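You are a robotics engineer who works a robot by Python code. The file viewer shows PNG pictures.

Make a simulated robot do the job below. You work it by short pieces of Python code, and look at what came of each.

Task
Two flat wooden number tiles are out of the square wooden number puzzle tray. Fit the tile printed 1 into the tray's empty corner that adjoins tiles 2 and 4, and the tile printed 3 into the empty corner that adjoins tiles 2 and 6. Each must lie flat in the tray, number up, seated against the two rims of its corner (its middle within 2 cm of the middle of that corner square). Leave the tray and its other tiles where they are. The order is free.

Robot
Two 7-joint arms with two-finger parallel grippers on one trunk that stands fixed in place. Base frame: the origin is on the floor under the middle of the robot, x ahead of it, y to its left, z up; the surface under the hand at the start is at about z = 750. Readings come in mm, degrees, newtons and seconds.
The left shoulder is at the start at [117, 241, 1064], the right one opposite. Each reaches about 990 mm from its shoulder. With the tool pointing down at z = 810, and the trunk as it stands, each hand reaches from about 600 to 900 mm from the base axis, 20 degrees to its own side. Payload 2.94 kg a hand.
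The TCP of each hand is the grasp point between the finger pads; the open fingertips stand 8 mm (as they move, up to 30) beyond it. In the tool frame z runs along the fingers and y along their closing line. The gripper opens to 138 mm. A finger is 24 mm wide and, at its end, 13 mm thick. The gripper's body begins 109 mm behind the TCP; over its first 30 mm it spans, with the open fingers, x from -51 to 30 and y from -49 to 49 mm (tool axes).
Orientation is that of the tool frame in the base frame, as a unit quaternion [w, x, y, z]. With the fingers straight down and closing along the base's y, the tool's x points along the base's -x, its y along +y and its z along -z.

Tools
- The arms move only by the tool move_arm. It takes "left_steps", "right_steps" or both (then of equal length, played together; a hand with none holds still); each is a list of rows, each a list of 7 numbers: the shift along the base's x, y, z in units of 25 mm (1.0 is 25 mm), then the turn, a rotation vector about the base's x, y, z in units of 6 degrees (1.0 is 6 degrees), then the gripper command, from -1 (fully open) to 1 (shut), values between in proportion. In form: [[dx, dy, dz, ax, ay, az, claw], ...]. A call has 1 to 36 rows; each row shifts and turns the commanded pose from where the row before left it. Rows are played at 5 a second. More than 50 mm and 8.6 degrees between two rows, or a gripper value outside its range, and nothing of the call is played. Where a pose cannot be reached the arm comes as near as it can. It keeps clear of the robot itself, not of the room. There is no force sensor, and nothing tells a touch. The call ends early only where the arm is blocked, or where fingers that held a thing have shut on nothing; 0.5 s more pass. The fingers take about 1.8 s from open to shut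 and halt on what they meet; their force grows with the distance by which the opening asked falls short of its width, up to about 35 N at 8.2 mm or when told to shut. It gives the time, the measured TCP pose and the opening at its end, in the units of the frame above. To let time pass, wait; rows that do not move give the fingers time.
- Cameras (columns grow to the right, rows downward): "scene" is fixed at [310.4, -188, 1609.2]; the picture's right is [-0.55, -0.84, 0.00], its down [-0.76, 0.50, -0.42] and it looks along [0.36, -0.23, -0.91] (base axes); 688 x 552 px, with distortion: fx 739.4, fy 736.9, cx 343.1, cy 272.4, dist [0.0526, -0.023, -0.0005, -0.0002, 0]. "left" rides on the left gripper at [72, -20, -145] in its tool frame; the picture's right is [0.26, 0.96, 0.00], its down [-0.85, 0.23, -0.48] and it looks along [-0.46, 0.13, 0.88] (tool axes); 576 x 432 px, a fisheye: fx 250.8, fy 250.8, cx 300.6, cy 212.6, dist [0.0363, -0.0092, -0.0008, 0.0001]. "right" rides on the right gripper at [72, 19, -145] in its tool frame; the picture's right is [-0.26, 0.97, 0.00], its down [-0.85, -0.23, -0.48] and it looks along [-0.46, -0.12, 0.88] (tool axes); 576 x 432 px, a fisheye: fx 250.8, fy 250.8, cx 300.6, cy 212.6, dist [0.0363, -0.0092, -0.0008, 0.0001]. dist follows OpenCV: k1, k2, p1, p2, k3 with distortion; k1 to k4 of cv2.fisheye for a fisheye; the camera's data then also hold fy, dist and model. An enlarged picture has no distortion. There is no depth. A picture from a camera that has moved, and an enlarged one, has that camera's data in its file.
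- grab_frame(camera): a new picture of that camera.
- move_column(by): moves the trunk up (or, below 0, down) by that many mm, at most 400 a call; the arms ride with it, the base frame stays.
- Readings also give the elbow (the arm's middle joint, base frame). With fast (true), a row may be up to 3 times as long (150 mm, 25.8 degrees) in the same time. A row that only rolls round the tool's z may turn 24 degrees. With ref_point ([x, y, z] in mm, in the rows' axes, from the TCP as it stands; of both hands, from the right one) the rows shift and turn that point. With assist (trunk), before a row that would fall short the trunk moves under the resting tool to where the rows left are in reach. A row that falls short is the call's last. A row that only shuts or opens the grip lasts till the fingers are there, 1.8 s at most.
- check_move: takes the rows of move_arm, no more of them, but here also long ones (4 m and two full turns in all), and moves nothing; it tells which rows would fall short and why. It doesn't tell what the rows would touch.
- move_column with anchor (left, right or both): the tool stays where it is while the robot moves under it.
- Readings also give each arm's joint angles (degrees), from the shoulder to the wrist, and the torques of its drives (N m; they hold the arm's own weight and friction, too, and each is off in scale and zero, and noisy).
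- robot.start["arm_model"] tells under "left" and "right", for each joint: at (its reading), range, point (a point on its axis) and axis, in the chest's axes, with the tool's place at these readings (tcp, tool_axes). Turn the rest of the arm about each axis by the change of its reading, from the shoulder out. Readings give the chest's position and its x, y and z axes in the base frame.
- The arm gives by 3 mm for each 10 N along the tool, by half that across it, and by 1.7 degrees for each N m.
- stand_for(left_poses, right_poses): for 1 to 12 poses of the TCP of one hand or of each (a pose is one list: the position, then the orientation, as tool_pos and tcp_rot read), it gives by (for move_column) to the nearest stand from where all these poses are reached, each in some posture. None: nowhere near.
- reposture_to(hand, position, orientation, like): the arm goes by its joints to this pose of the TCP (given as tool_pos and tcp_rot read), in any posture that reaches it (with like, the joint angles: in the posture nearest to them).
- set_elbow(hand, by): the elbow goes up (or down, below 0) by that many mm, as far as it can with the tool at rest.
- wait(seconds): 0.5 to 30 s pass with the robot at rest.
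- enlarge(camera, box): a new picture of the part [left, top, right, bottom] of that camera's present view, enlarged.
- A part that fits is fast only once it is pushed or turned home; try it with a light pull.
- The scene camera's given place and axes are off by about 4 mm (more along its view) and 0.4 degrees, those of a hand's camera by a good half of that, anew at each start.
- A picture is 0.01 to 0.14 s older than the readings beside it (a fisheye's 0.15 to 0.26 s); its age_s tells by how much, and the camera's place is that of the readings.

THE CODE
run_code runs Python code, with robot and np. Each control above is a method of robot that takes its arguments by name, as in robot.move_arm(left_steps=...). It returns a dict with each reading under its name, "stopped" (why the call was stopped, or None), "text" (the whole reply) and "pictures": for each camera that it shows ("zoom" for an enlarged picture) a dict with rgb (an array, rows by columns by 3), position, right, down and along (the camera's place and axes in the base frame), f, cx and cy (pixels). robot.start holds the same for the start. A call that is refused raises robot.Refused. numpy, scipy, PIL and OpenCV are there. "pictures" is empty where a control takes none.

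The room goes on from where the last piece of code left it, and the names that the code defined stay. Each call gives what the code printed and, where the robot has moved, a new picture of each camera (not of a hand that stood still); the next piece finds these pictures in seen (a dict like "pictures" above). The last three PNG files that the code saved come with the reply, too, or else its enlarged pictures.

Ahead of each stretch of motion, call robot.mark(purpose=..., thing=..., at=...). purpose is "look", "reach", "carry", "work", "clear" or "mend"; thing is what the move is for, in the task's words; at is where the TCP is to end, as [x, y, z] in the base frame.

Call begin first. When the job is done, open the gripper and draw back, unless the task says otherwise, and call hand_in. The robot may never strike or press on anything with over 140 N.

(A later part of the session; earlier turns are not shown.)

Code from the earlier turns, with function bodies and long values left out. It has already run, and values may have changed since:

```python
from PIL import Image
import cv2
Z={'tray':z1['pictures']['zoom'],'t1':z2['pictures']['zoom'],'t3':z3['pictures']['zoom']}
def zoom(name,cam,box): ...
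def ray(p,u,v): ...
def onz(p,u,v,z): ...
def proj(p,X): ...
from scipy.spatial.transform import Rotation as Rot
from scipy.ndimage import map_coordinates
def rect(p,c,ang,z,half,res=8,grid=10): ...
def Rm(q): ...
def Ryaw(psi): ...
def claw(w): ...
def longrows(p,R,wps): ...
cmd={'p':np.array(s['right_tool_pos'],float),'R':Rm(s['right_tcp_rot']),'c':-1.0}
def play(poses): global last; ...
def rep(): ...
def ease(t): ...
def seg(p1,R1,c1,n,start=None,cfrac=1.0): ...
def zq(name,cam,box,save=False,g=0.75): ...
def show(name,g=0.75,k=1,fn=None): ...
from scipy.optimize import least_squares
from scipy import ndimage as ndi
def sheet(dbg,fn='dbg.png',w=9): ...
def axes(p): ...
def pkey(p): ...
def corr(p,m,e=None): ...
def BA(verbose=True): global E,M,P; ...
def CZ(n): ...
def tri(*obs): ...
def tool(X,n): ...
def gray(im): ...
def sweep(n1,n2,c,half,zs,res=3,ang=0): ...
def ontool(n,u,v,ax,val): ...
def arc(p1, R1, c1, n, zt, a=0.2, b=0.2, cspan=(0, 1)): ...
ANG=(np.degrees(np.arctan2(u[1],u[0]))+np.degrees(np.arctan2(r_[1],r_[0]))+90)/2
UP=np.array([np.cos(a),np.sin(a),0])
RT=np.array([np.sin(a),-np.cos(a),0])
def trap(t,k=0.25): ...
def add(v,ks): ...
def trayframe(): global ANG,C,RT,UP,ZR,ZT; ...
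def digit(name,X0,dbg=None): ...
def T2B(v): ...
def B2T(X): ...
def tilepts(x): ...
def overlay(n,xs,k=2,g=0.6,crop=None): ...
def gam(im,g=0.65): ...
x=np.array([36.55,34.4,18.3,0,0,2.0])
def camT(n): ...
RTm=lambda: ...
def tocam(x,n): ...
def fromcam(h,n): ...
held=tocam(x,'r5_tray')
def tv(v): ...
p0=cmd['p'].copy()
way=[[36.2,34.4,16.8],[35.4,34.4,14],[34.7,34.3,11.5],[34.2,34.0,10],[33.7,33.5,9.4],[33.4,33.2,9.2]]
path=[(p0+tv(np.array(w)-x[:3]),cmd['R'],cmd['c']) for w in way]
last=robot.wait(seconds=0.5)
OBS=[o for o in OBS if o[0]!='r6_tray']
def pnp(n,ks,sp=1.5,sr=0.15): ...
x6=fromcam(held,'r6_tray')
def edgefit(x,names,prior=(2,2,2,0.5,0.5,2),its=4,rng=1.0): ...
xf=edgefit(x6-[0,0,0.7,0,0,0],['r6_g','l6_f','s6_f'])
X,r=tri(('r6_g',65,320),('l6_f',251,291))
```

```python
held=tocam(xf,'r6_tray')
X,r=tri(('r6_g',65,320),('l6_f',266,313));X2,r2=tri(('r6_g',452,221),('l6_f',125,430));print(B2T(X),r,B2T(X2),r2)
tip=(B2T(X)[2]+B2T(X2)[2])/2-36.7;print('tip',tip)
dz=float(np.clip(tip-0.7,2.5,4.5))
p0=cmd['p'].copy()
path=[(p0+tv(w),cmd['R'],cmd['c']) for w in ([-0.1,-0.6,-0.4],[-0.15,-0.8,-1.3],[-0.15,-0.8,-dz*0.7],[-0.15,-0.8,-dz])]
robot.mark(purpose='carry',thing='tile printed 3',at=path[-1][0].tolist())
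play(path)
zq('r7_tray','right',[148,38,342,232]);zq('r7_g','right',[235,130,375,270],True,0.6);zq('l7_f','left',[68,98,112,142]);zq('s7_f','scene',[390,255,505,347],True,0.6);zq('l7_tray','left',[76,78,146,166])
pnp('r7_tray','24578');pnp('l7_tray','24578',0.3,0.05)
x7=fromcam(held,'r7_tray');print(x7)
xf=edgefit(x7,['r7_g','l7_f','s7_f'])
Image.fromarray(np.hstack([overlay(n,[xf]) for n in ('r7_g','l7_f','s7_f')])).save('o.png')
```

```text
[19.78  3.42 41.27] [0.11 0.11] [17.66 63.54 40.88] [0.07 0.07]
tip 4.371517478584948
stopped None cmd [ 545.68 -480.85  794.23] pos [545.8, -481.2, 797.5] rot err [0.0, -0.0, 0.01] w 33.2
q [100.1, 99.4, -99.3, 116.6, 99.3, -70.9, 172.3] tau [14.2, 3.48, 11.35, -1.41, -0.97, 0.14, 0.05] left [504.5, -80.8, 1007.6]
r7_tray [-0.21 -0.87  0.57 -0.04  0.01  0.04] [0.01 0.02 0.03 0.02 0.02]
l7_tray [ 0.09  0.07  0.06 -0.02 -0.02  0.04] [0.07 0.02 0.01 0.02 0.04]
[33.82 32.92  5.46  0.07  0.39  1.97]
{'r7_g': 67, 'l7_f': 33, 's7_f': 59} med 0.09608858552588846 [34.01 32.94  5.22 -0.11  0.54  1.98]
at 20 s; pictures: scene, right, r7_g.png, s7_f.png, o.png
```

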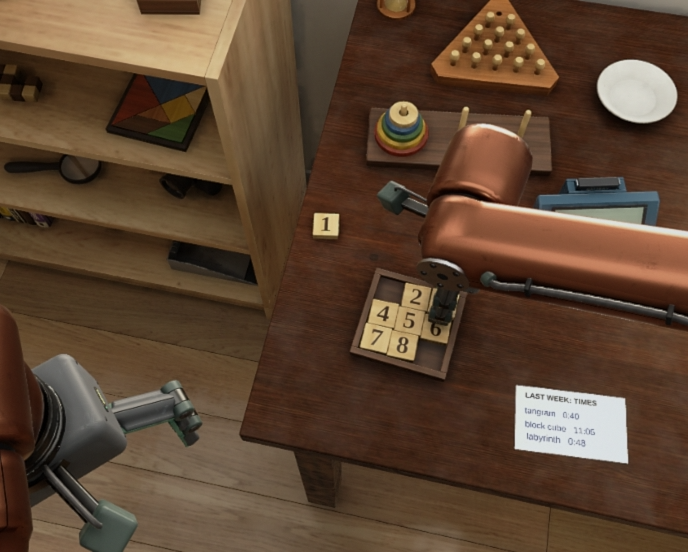

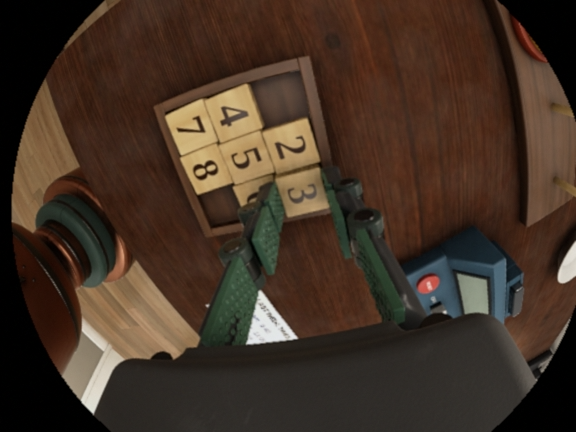

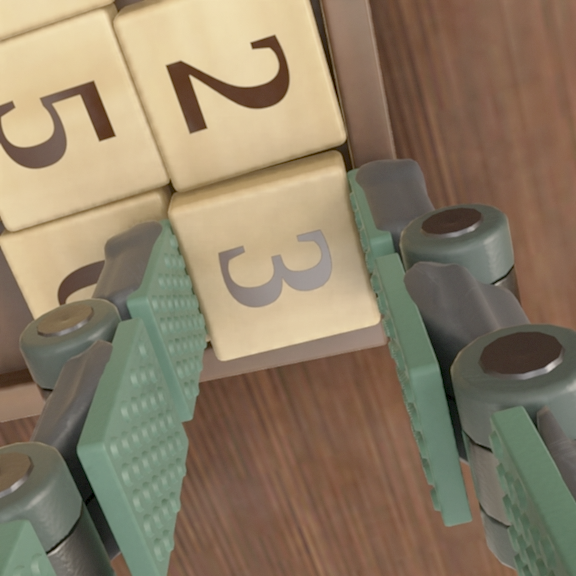

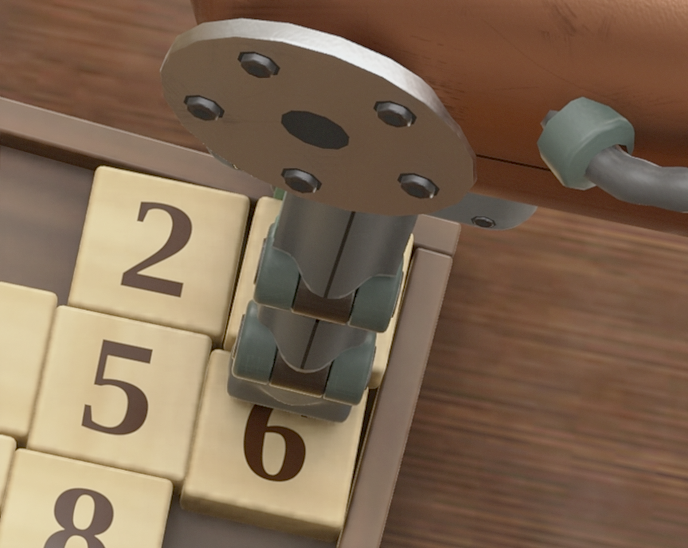

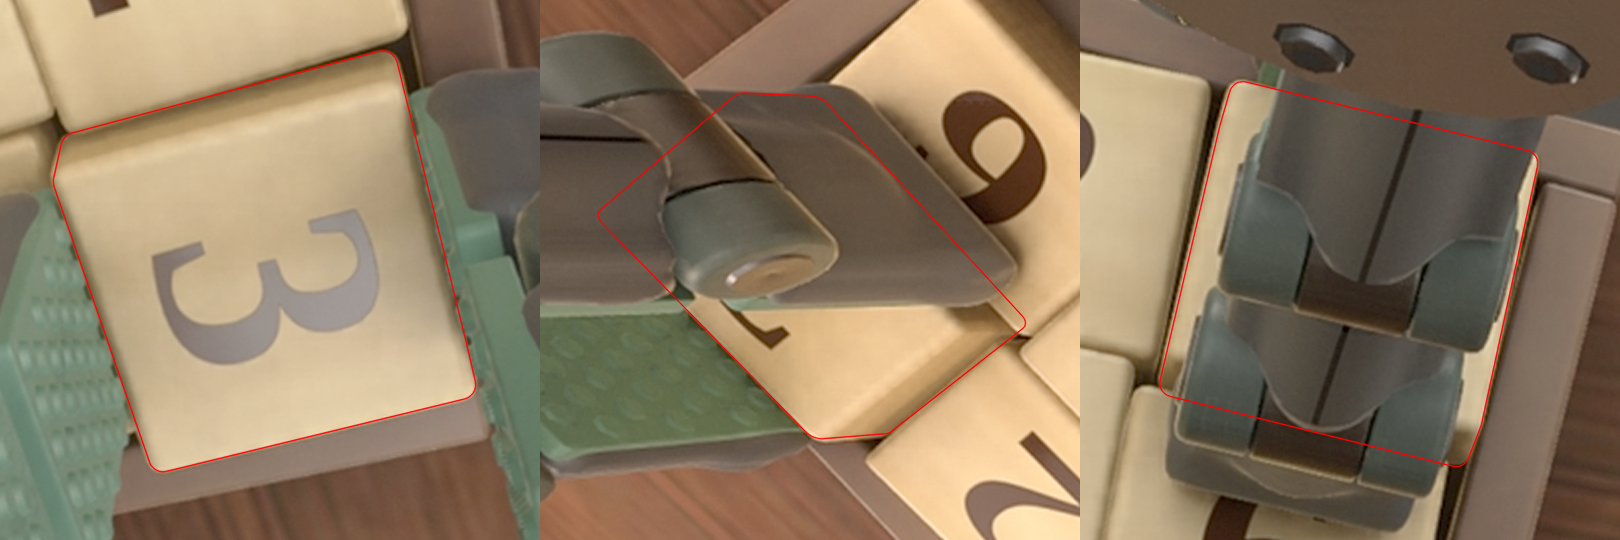

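```python
robot.mark(purpose='clear',thing='tile printed 3',at=cmd['p'].tolist())
play([(cmd['p'],cmd['R'],claw(40))]*2)
zq('r8_tray','right',[148,38,342,232]);zq('r8_g','right',[235,130,375,270],True,0.6);zq('l8_f','left',[68,98,112,142]);zq('s8_f','scene',[390,255,505,347],True,0.6);zq('l8_tray','left',[76,78,146,166])
pnp('r8_tray','24578');pnp('l8_tray','24578',0.3,0.05)
xf=np.array([33.8,33.1,0,0,0,2])
Image.fromarray(np.hstack([overlay(n,[xf]) for n in ('r8_g','l8_f','s8_f')])).save('o.png')
print(last['text'])
```

```text
stopped None cmd [ 545.68 -480.85  794.23] pos [546.2, -481.5, 798.0] rot err [0.11, 0.04, 0.01] w 40.3
q [100.2, 99.4, -99.3, 116.4, 99.4, -71.0, 172.2] tau [14.46, 4.1, 12.29, -1.42, -1.13, 0.2, 0.08] left [504.6, -80.8, 1007.7]
r8_tray [-0.26 -0.82  0.58 -0.03 -0.    0.02] [0.02 0.02 0.01 0.02 0.02]
l8_tray [ 0.2   0.13  0.06 -0.03 -0.02  0.03] [0.08 0.02 0.03 0.05 0.05]
t: 20.4
left_tool_pos: [504.6, -80.8, 1007.7]
left_tcp_rot: [0.0, 0.001, 1.0, 0.0]
left_grip_width: 137.9
left_joint angles: [104.6, 26.7, -46.2, 105.3, 103.4, -114.9, 104.8]
left_joint torques: [29.0, 4.02, 11.29, -0.59, -0.9, -0.4, -0.26]
left_elbow: [488.5, 244.0, 1110.1]
right_tool_pos: [546.2, -481.5, 798.0]
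right_tcp_rot: [-0.001, 0.933, 0.361, 0.0]
right_grip_width: 40.3
right_joint angles: [100.2, 99.4, -99.3, 116.4, 99.4, -71.0, 172.2]
right_joint torques: [14.46, 4.1, 12.29, -1.42, -1.13, 0.2, 0.08]
right_elbow: [221.7, -587.0, 1159.4]
right joints allow a turn about the tool's z of: [0.0, -340.0]
trunk travel left (down, up): [-217.0, 517.0]
chest position: [72.0, -0.0, 1046.0]
chest axes: [[0.9801, 0.0001, -0.1984], [0.0, 1.0, 0.0004], [0.1984, -0.0004, 0.9801]]
at 20 s; pictures: scene, right, r8_g.png, s8_f.png, o.png
```

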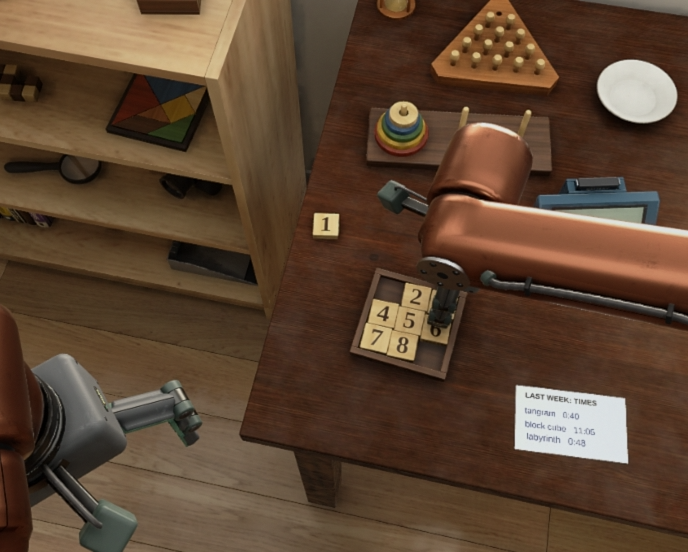

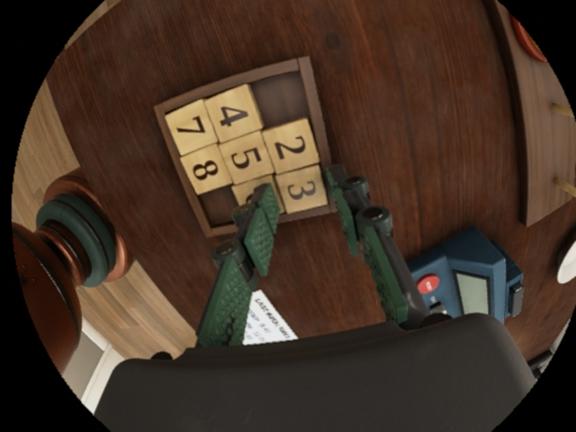

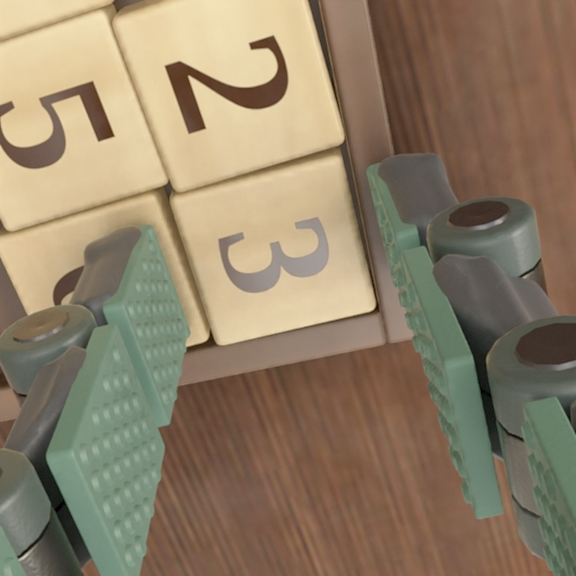

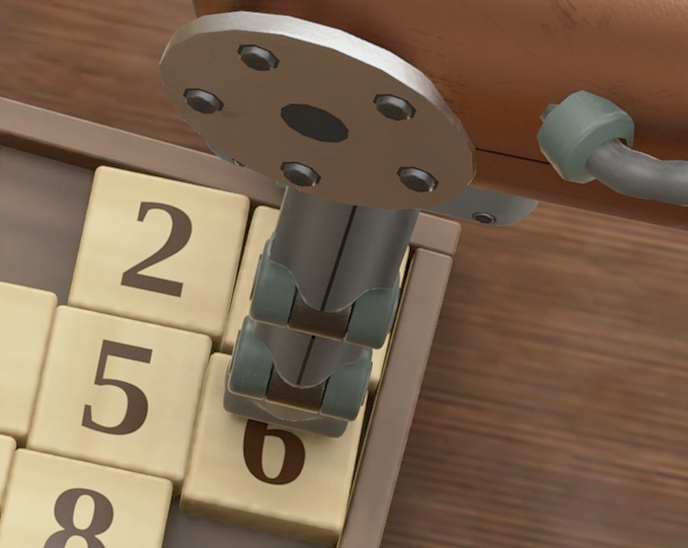

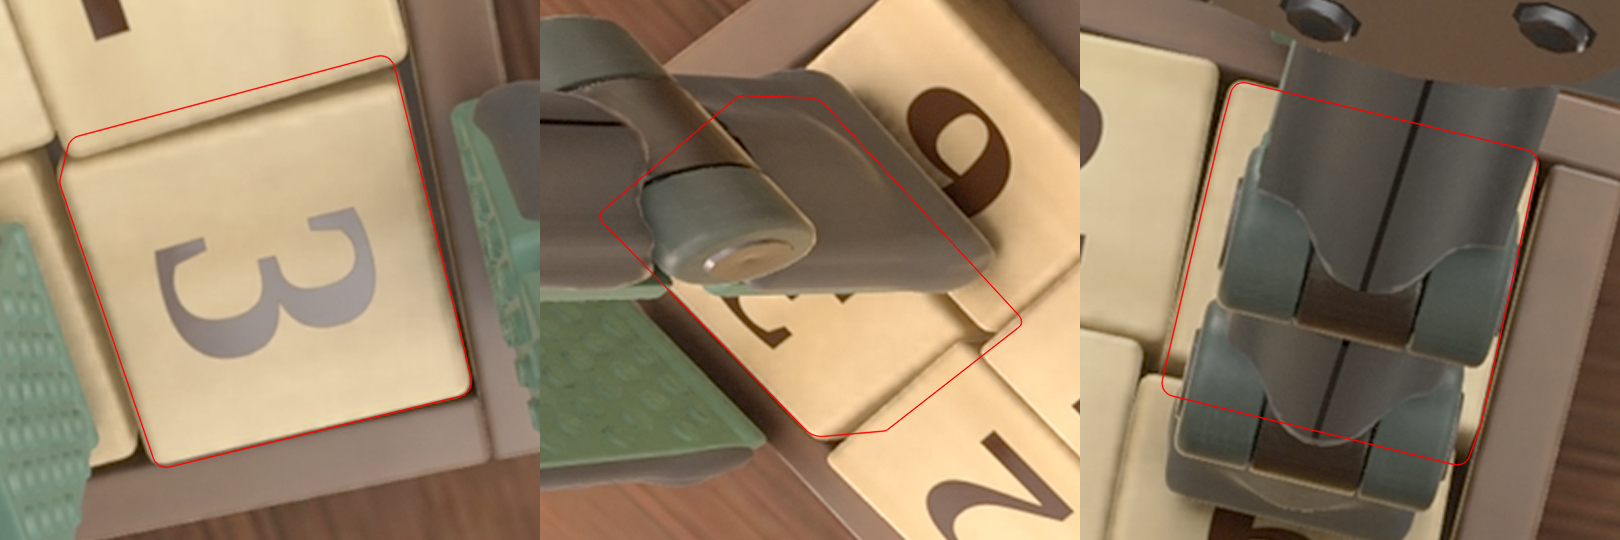

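```python
zq('s8_t1','scene',[290,195,365,255])
d=B2T(P['1']);x1=edgefit([d[0],d[1]+0.5,d[2],0,0,14.5],['s8_t1','r3_t1','r0_t1'],rng=2.0)
x1=edgefit(x1,['s8_t1','r3_t1','r0_t1'])
Image.fromarray(np.hstack([overlay(n,[x1],k=1) for n in ('s8_t1','r3_t1','r0_t1')])).save('o.png')
print(T2B(x1[:3]),ANG+x1[5])
def truetcp(n):
    p=Z[n];return p['position']-p['R'].apply([71.7,19.3,-145.3])
for n in ('r3_f','r4_f','r5_tray','r6_tray','r7_tray','r8_tray'): print(n,truetcp(n),Z[n]['tcp'])
print('held tile in tool',Z['r6_tray']['R'].inv().apply(T2B(fromcam(held,'r6_tray')[:3])-truetcp('r6_tray')))
g=T2B(x1[:3]);pk=T2B([-33.3,33.5,0])
r=robot.check_move(right_steps=longrows(cmd['p'],cmd['R'],[(cmd['p']+[0,0,25],cmd['R']),([g[0],g[1],815],Ryaw(ANG+x1[5])),([g[0],g[1],784],Ryaw(ANG+x1[5])),([g[0],g[1],815],Ryaw(ANG+x1[5])),([pk[0],pk[1],815],Ryaw(ANG+1)),([pk[0],pk[1],793],Ryaw(ANG+1))]))
print(r['text'])
```

```text
{'s8_t1': 112, 'r3_t1': 88, 'r0_t1': 110} med 0.03378020129009111 [-139.25  101.47   -5.17    0.3    -1.25   14.16]
{'s8_t1': 112, 'r3_t1': 88, 'r0_t1': 110} med 0.043732618850835445 [-139.25  101.46   -5.16    0.34   -1.28   14.16]
[ 720.5  -424.25  763.94] -35.5966758831791
r3_f [ 677.4  -520.78  787.08] [ 676.5 -521.9  787.4]
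r4_f [ 676.71 -520.76  786.64] [ 677.5 -519.5  785.2]
r5_tray [ 544.08 -485.38  808.39] [ 543.9 -485.4  808.1]
r6_tray [ 545.51 -482.83  799.  ] [ 545.5 -482.8  800.6]
r7_tray [ 544.38 -482.69  796.8 ] [ 545.8 -481.2  797.5]
r8_tray [ 544.68 -482.82  797.18] [ 546.2 -481.5  798. ]
held tile in tool [-1.38  0.76 20.72]
every row is in reach
at 20 s; pictures: scene, o.png
```

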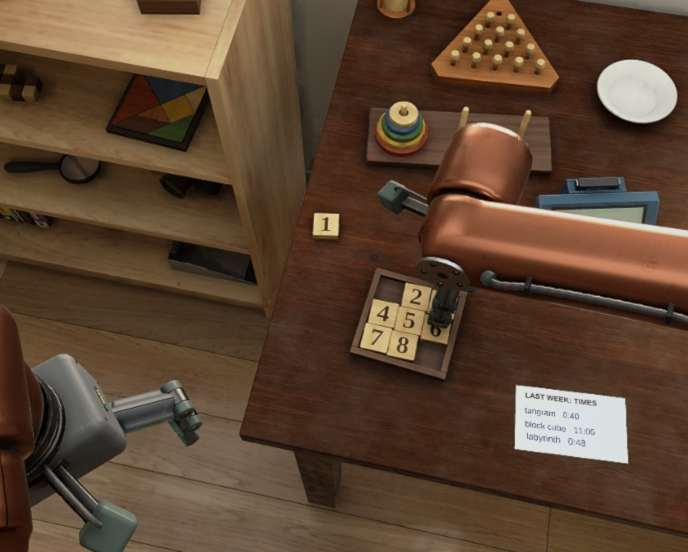

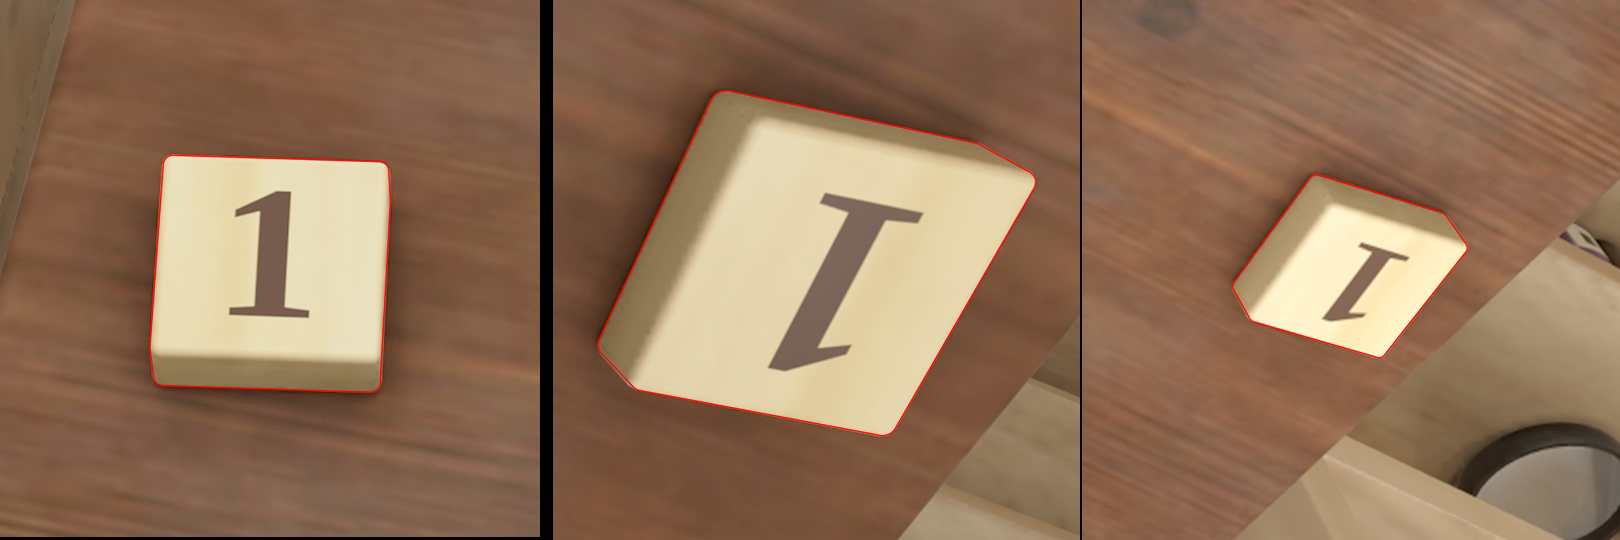

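```python
cmd['p']=(truetcp('r7_tray')+truetcp('r8_tray'))/2+[0.3,0.5,-0.5]
tgt=np.array([720.4,-424.6,786.6]);Rt=Ryaw(-35.6);n=23;Ra=cmd['R'];rv=(Rt*Ra.inv()).as_rotvec()
path=arc(tgt,Rt,claw(46),n,820,0.15,0.19,cspan=(0.15,0.3))
path=[(p,Rot.from_rotvec(rv*trap((i+1-1.5)/(n-4.5),0.25))*Ra,claw(40) if i<4 else claw(46)) for i,(p,_,c) in enumerate(path)]
robot.mark(purpose='reach',thing='tile printed 1',at=tgt.tolist())
play(path)
zq('r9_f','right',[235,130,375,270],True,0.6)
zq('s9_f','scene',[280,175,375,251],True,0.6)
zq('s9_tray','scene',[346,266,472,382],True)
print(truetcp('r9_f'))
```

```text
stopped None cmd [ 720.4 -424.6  786.6] pos [721.0, -423.2, 785.5] rot err [-0.22, 0.07, -0.4] w 46.4
q [96.4, 70.6, -91.2, 81.9, 102.5, -76.3, 65.5] tau [23.4, 7.54, 11.6, -1.84, -1.21, 0.26, 0.05] left [504.6, -80.7, 1007.7]
[ 720.68 -423.41  786.66]
at 25 s; pictures: scene, right, r9_f.png, s9_f.png, s9_tray.png
```

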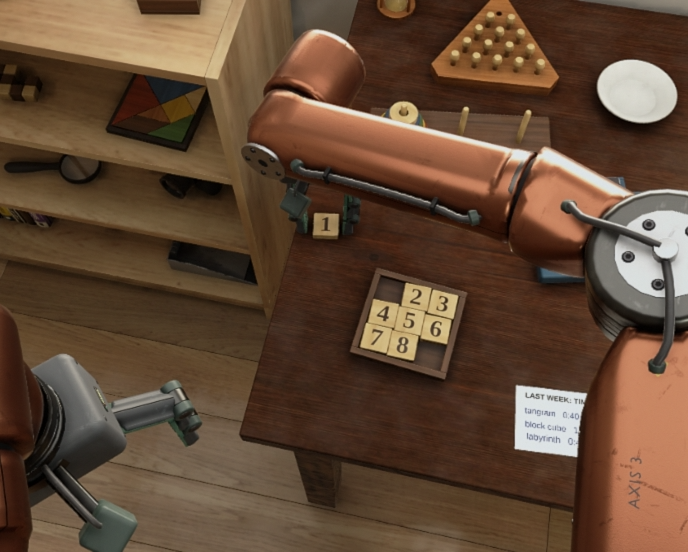

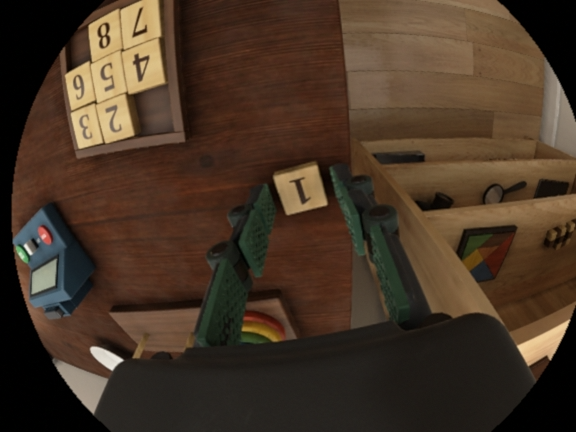

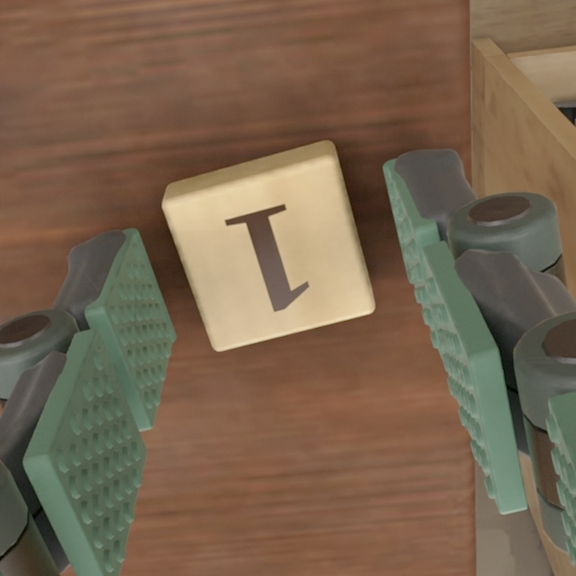

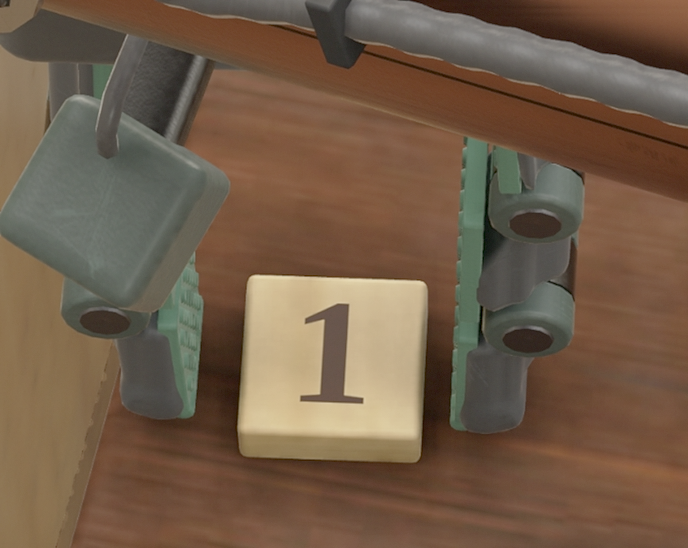

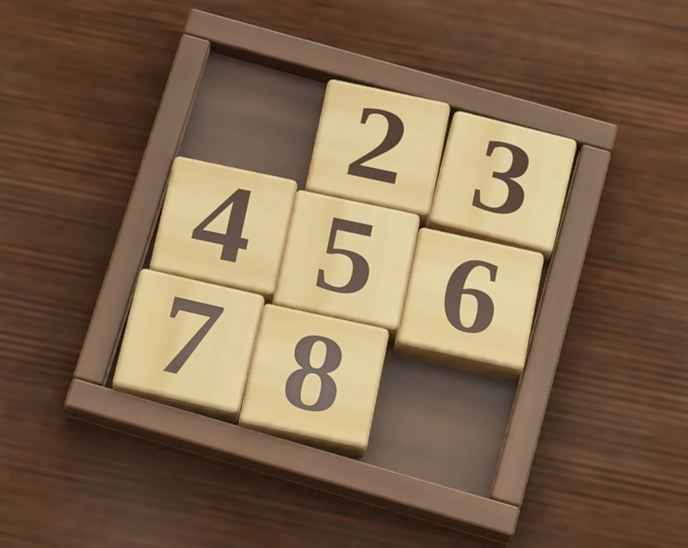

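```python
X,r=tri(('r9_f',498,208),('s9_f',105,321));X2,r2=tri(('r9_f',22,329),('s9_f',527,339));print(X,r,X2,r2,(X[2]+X2[2])/2-36.7)
tgt=cmd['p']+cmd['R'].apply([0,-0.9,0])+[0,0,-0.9]
robot.mark(purpose='reach',thing='tile printed 1',at=tgt.tolist())
play(seg(tgt,cmd['R'],claw(35),2)+[(tgt,cmd['R'],claw(29))]*3)
zq('r10_f','right',[235,130,375,270],True,0.6)
zq('s10_f','scene',[280,175,375,251],True,0.6)
print(truetcp('r10_f'))
```

```text
[ 732.66 -385.72  794.85] [0.04 0.04] [ 688.22 -445.18  797.47] [0.1 0.1] 759.4636396174126
stopped None cmd [ 719.88 -425.33  785.7 ] pos [720.5, -423.3, 786.4] rot err [-0.07, 0.14, 0.11] w 32.9
q [96.3, 70.8, -91.1, 82.0, 102.5, -76.4, 64.9] tau [22.93, 8.0, 11.01, -2.28, -1.15, 0.25, 0.01] left [504.5, -80.7, 1007.7]
[ 720.41 -423.63  787.26]
at 27 s; pictures: scene, right, r10_f.png, s10_f.png
```

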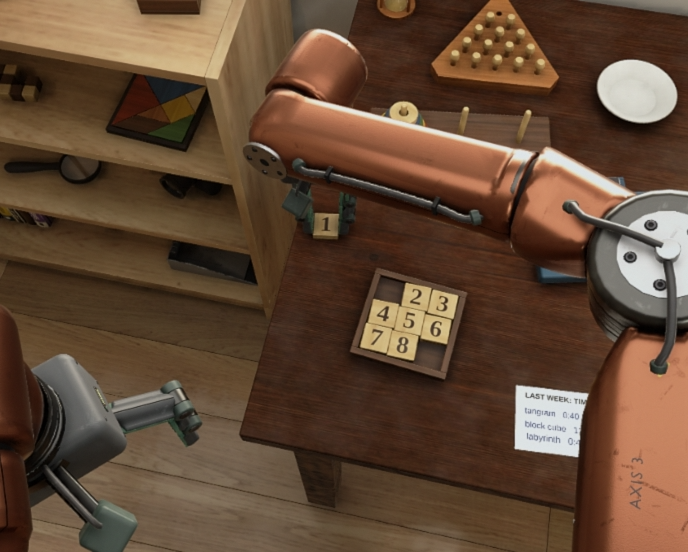

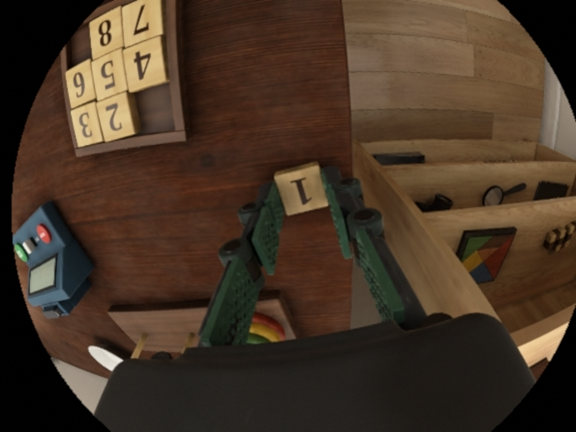

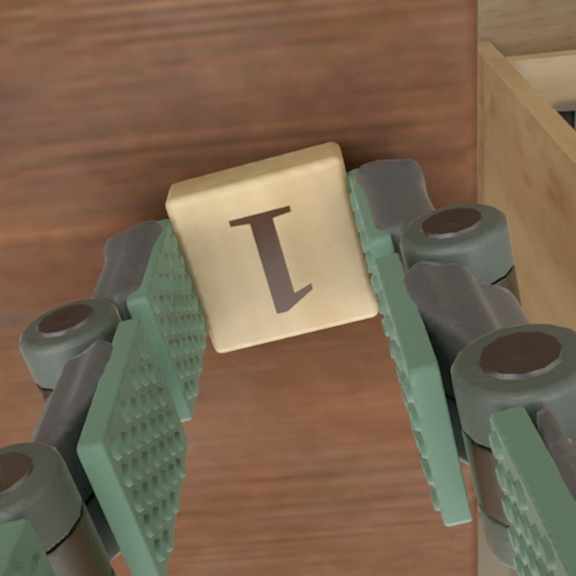

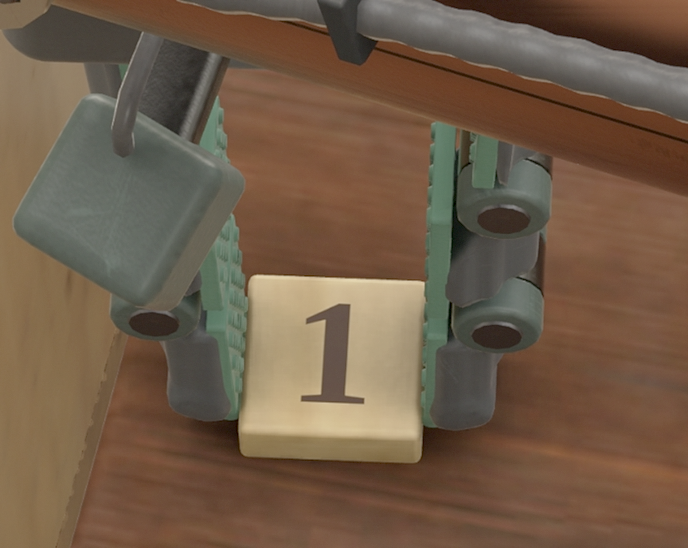

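```python
x1[3:5]=0
xh=edgefit(x1,['r10_f'],prior=(2,2,0.5,0.1,0.1,2));held=tocam(xh,'r10_f')
off=Z['r10_f']['R'].inv().apply(T2B(xh[:3])-truetcp('r10_f'));print(off)
cmd['p']=truetcp('r10_f')-[0,0,0.5]
Rt=Ryaw(ANG+1.2);tgt=T2B([-34.2,33.8,16.5])-Rt.apply(off)
robot.mark(purpose='carry',thing='tile printed 1',at=tgt.tolist())
play(arc(tgt,Rt,cmd['c'],15,820,0.25,0.2))
last=robot.wait(seconds=0.5);rep()
def look(i,ks='4578'):
    zq(f'r{i}_tray','right',[140,40,350,250]);zq(f'r{i}_g','right',[235,120,375,260],True,0.6);zq(f'l{i}_f','left',[78,122,122,166]);zq(f's{i}_f','scene',[335,240,450,332],True,0.6);zq(f'l{i}_tray','left',[76,78,146,166])
    pnp(f'r{i}_tray',ks);pnp(f'l{i}_tray',ks,0.3,0.05)
    xa=fromcam(held,f'r{i}_tray');print(xa);ns=[f'r{i}_g',f'l{i}_f',f's{i}_f']
    xf=edgefit(xa,ns)
    Image.fromarray(np.hstack([overlay(n,[xf]) for n in ns])).save('o.png');return xf
xf=look(11)
```

```text
{'r10_f': 102} med 0.051540343939773865 [-139.1   101.24   -3.93    0.01   -0.01   14.3 ]
[-0.22 -0.48 22.09]
stopped None cmd [ 596.82 -439.99  807.69] pos [596.6, -440.0, 805.5] rot err [-0.05, -0.1, -0.11] w 32.9
q [97.1, 90.6, -92.0, 110.6, 100.1, -74.2, 86.9] tau [17.05, 6.52, 12.06, -1.52, -1.21, 0.24, 0.04] left [504.5, -80.8, 1007.7]
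stopped None cmd [ 596.82 -439.99  807.69] pos [596.8, -440.3, 805.4] rot err [-0.05, -0.1, -0.11] w 32.9
q [97.0, 90.7, -92.0, 110.6, 100.1, -74.1, 86.9] tau [17.31, 6.34, 12.27, -1.88, -1.19, 0.17, 0.06] left [504.6, -80.9, 1007.7]
r11_tray [ 0.49  0.11  1.06 -0.06 -0.06  0.  ] [0.14 0.18 0.06 0.09]
l11_tray [-0.01  0.11  0.14 -0.01  0.01  0.02] [0.09 0.11 0.09 0.07]
[-33.02  34.57  14.02   0.17   0.26   1.04]
{'r11_g': 96, 'l11_f': 84, 's11_f': 83} med 0.10205363310047662 [-33.65  34.61  14.35  -0.79   0.07   0.84]
at 31 s; pictures: scene, right, r11_g.png, s11_f.png, o.png
```

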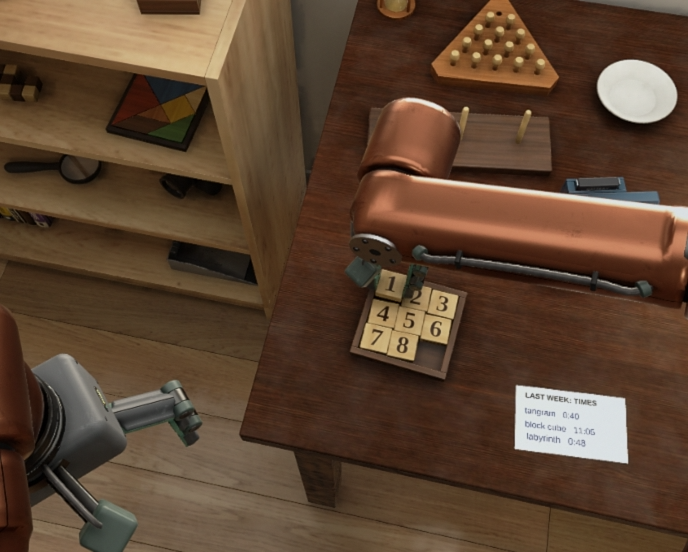

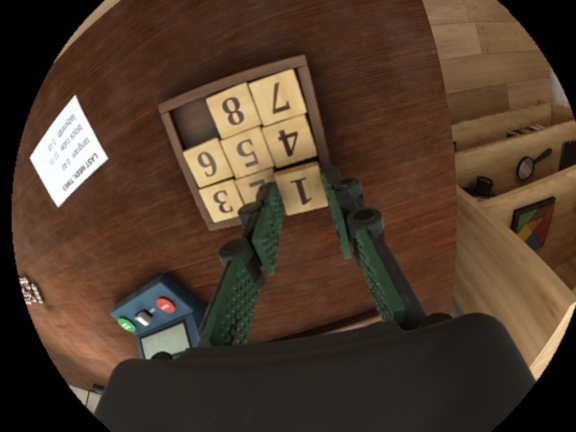

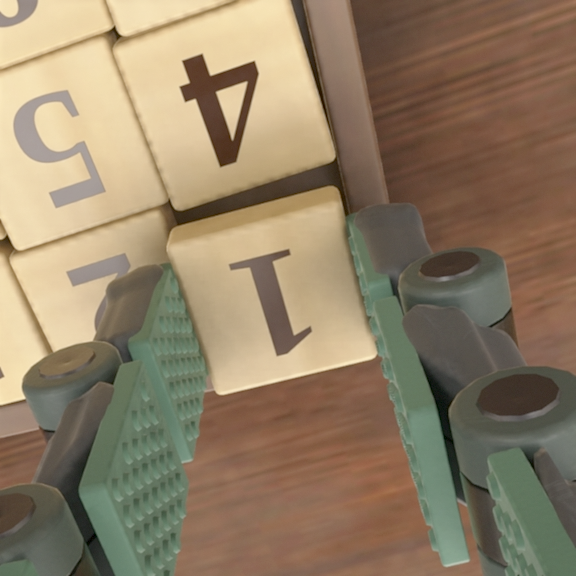

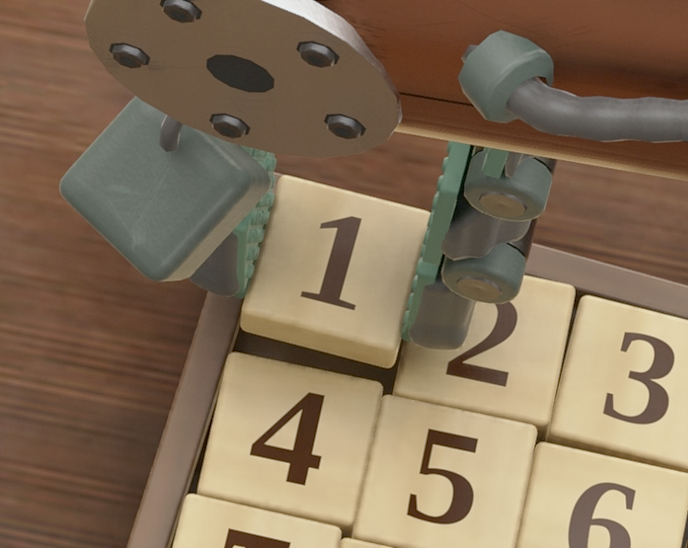

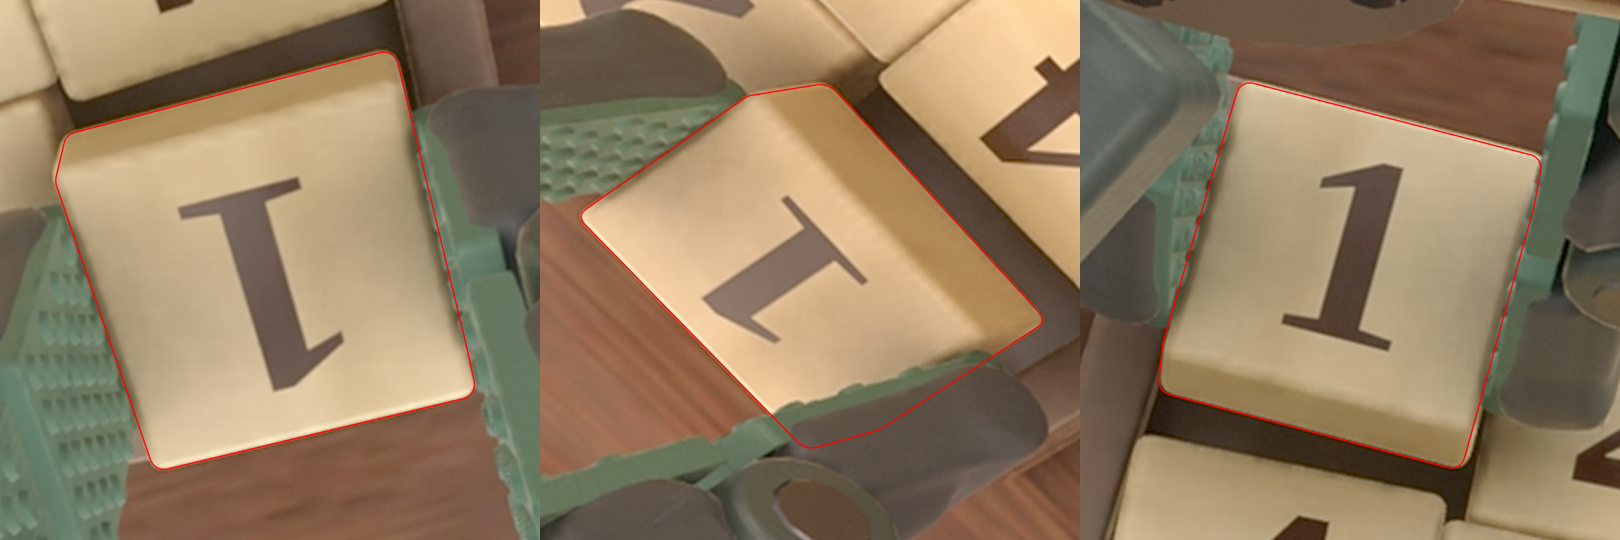

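```python
held=tocam(xf,'r11_tray')
X,r=tri(('r11_g',66,362),('s11_f',478,288));print(B2T(X),r,'grip depth',xf[2]-(B2T(X)[2]-36.9))
p0=cmd['p'].copy()
way=[(-34.4,34.3,13),(-34.6,34.1,11),(-34.5,34,9.4),(-34.0,33.9,8.8),(-33.5,33.8,8.7),(-33.3,33.8,8.7)]
path=[(p0+tv(np.array(w)-xf[:3]),cmd['R'],cmd['c']) for w in way]
robot.mark(purpose='carry',thing='tile printed 1',at=path[-1][0].tolist())
play(path)
xf=look(12)
```

```text
[-3.03 22.05 46.35] [0.13 0.13] grip depth 4.893503539206602
stopped None cmd [ 596.03 -439.6   802.04] pos [596.1, -440.1, 799.4] rot err [-0.05, -0.1, -0.11] w 32.9
q [96.4, 90.5, -92.1, 110.7, 99.6, -73.5, 87.1] tau [17.59, 6.46, 12.95, -1.74, -1.0, 0.12, -0.03] left [504.6, -80.8, 1007.7]
r12_tray [ 0.77  0.01  0.16 -0.04 -0.05  0.02] [0.07 0.19 0.03 0.07]
l12_tray [ 0.03  0.12  0.11 -0.02  0.01  0.02] [0.03 0.13 0.06 0.05]
[-34.11  34.32   8.06  -0.79   0.12   0.86]
{'r12_g': 96, 'l12_f': 56, 's12_f': 54} med 0.05348527060594747 [-34.14  34.23   8.05  -0.72   0.23   0.96]
at 32 s; pictures: scene, right, r12_g.png, s12_f.png, o.png
```

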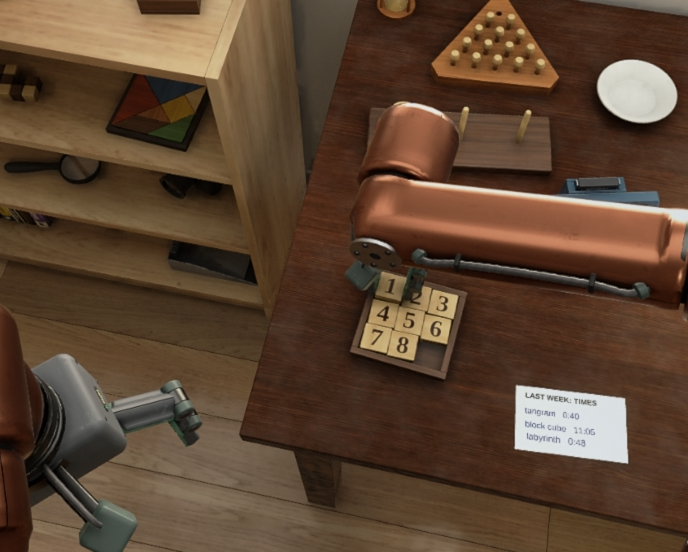

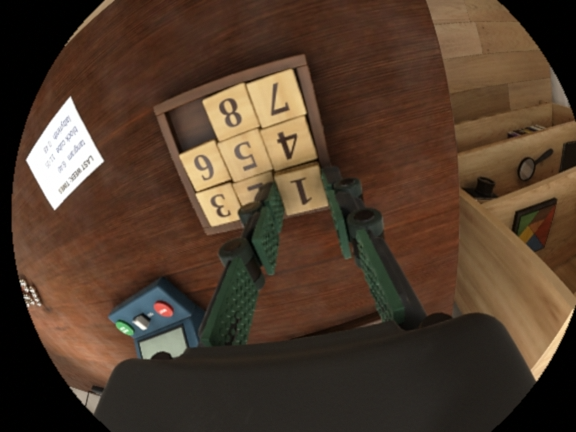

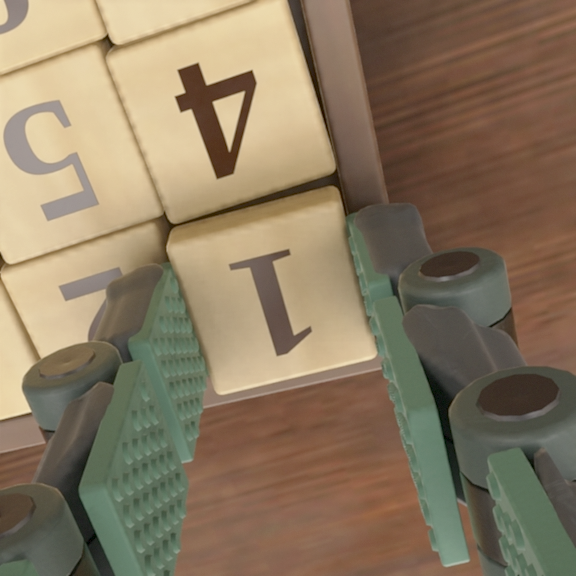

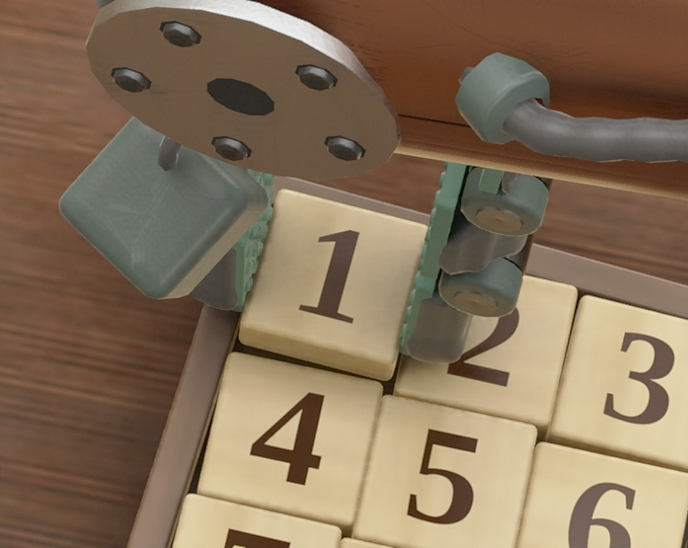

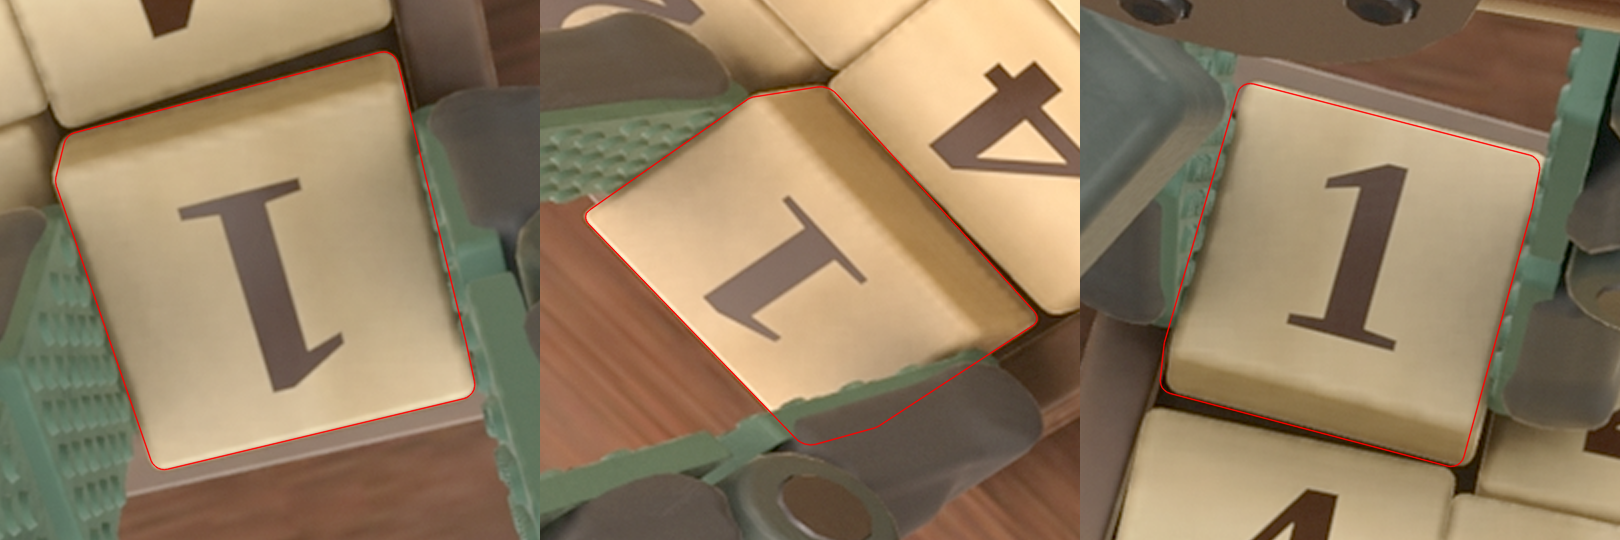

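```python
p0=cmd['p'].copy()
path=[(p0+tv(w),cmd['R'],cmd['c']) for w in ([0.3,-0.4,-0.2],[0.35,-0.5,-0.8],[0.35,-0.5,-1.7],[0.35,-0.5,-2.4])]
robot.mark(purpose='carry',thing='tile printed 1',at=path[-1][0].tolist())
play(path)
xf=look(13)
```

```text
stopped None cmd [ 595.44 -439.44  799.64] pos [595.6, -439.3, 797.7] rot err [-0.05, -0.1, -0.11] w 32.9
q [96.2, 90.5, -92.2, 111.0, 99.4, -73.3, 87.3] tau [16.83, 5.89, 12.23, -1.19, -1.16, 0.29, 0.08] left [504.6, -80.9, 1007.7]
r13_tray [ 0.01  0.38 -0.56 -0.05 -0.05 -0.05] [0.09 0.17 0.03 0.09]
l13_tray [ 0.03  0.13  0.12 -0.02  0.01  0.02] [0.05 0.12 0.07 0.05]
[-33.36  33.86   8.15  -0.75   0.06   0.84]
{'r13_g': 90, 'l13_f': 54, 's13_f': 56} med 0.07275363228200768 [-33.19  33.67   7.62   1.4    0.82   1.47]
at 33 s; pictures: scene, r13_g.png, s13_f.png, o.png
```

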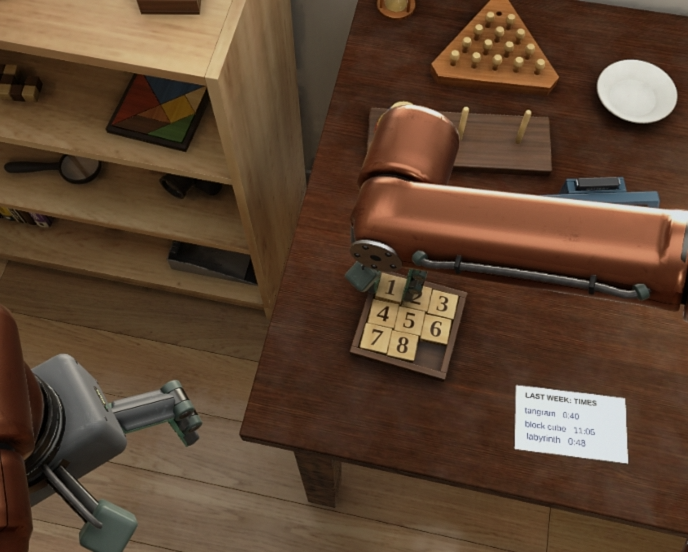

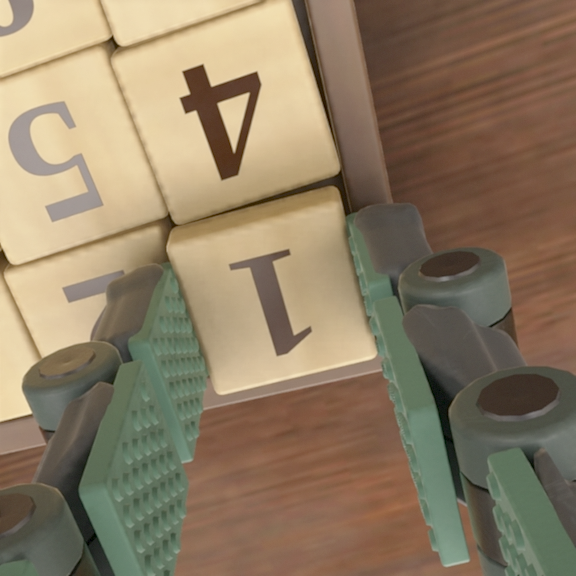

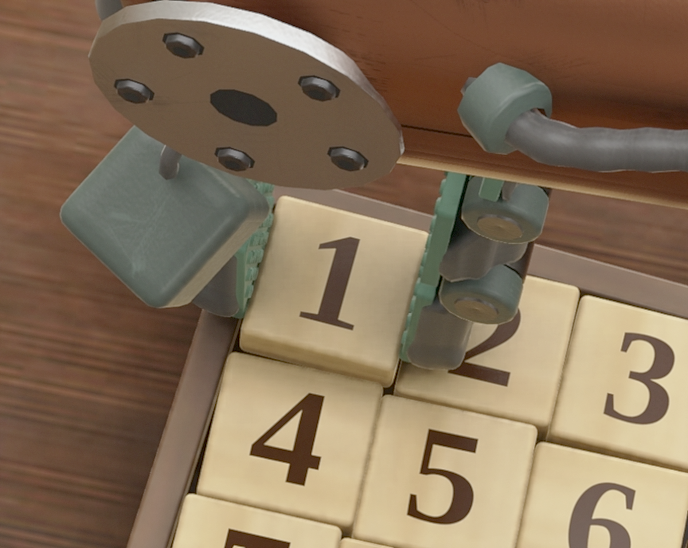

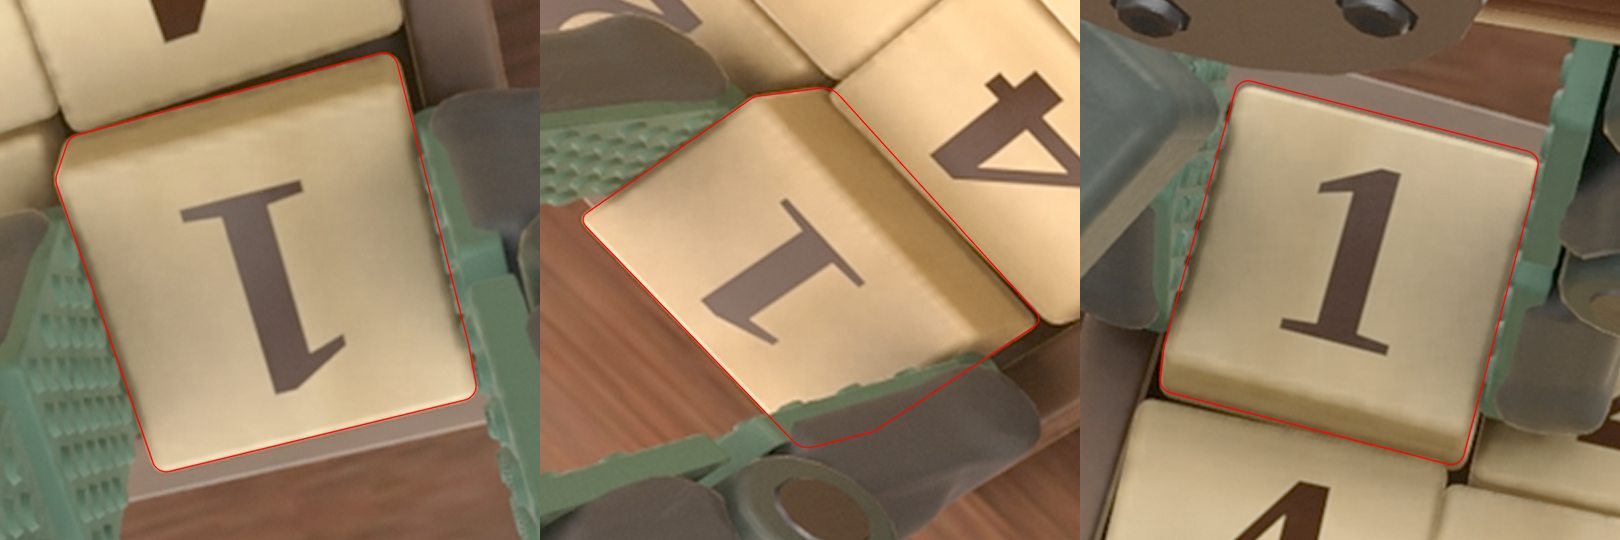

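```python
last=robot.wait(seconds=0.5);rep()
xf=look(14)
```

```text
stopped None cmd [ 595.44 -439.44  799.64] pos [595.5, -439.2, 797.6] rot err [-0.05, -0.1, -0.11] w 32.9
q [96.2, 90.5, -92.2, 111.0, 99.4, -73.3, 87.3] tau [17.08, 5.95, 12.64, -1.38, -1.05, 0.22, 0.01] left [504.6, -80.8, 1007.7]
r14_tray [-0.43 -0.18  0.39 -0.   -0.01  0.1 ] [0.07 0.14 0.05 0.07]
l14_tray [ 0.05  0.1   0.05 -0.06 -0.01  0.05] [0.08 0.11 0.03 0.04]
[-33.1   33.46   6.87  -0.78   0.17   0.74]
{'r14_g': 72, 'l14_f': 54, 's14_f': 49} med 0.048608006889371794 [-33.02  33.49   6.25   0.44   0.22   0.98]
at 34 s; pictures: scene, r14_g.png, s14_f.png, o.png
```

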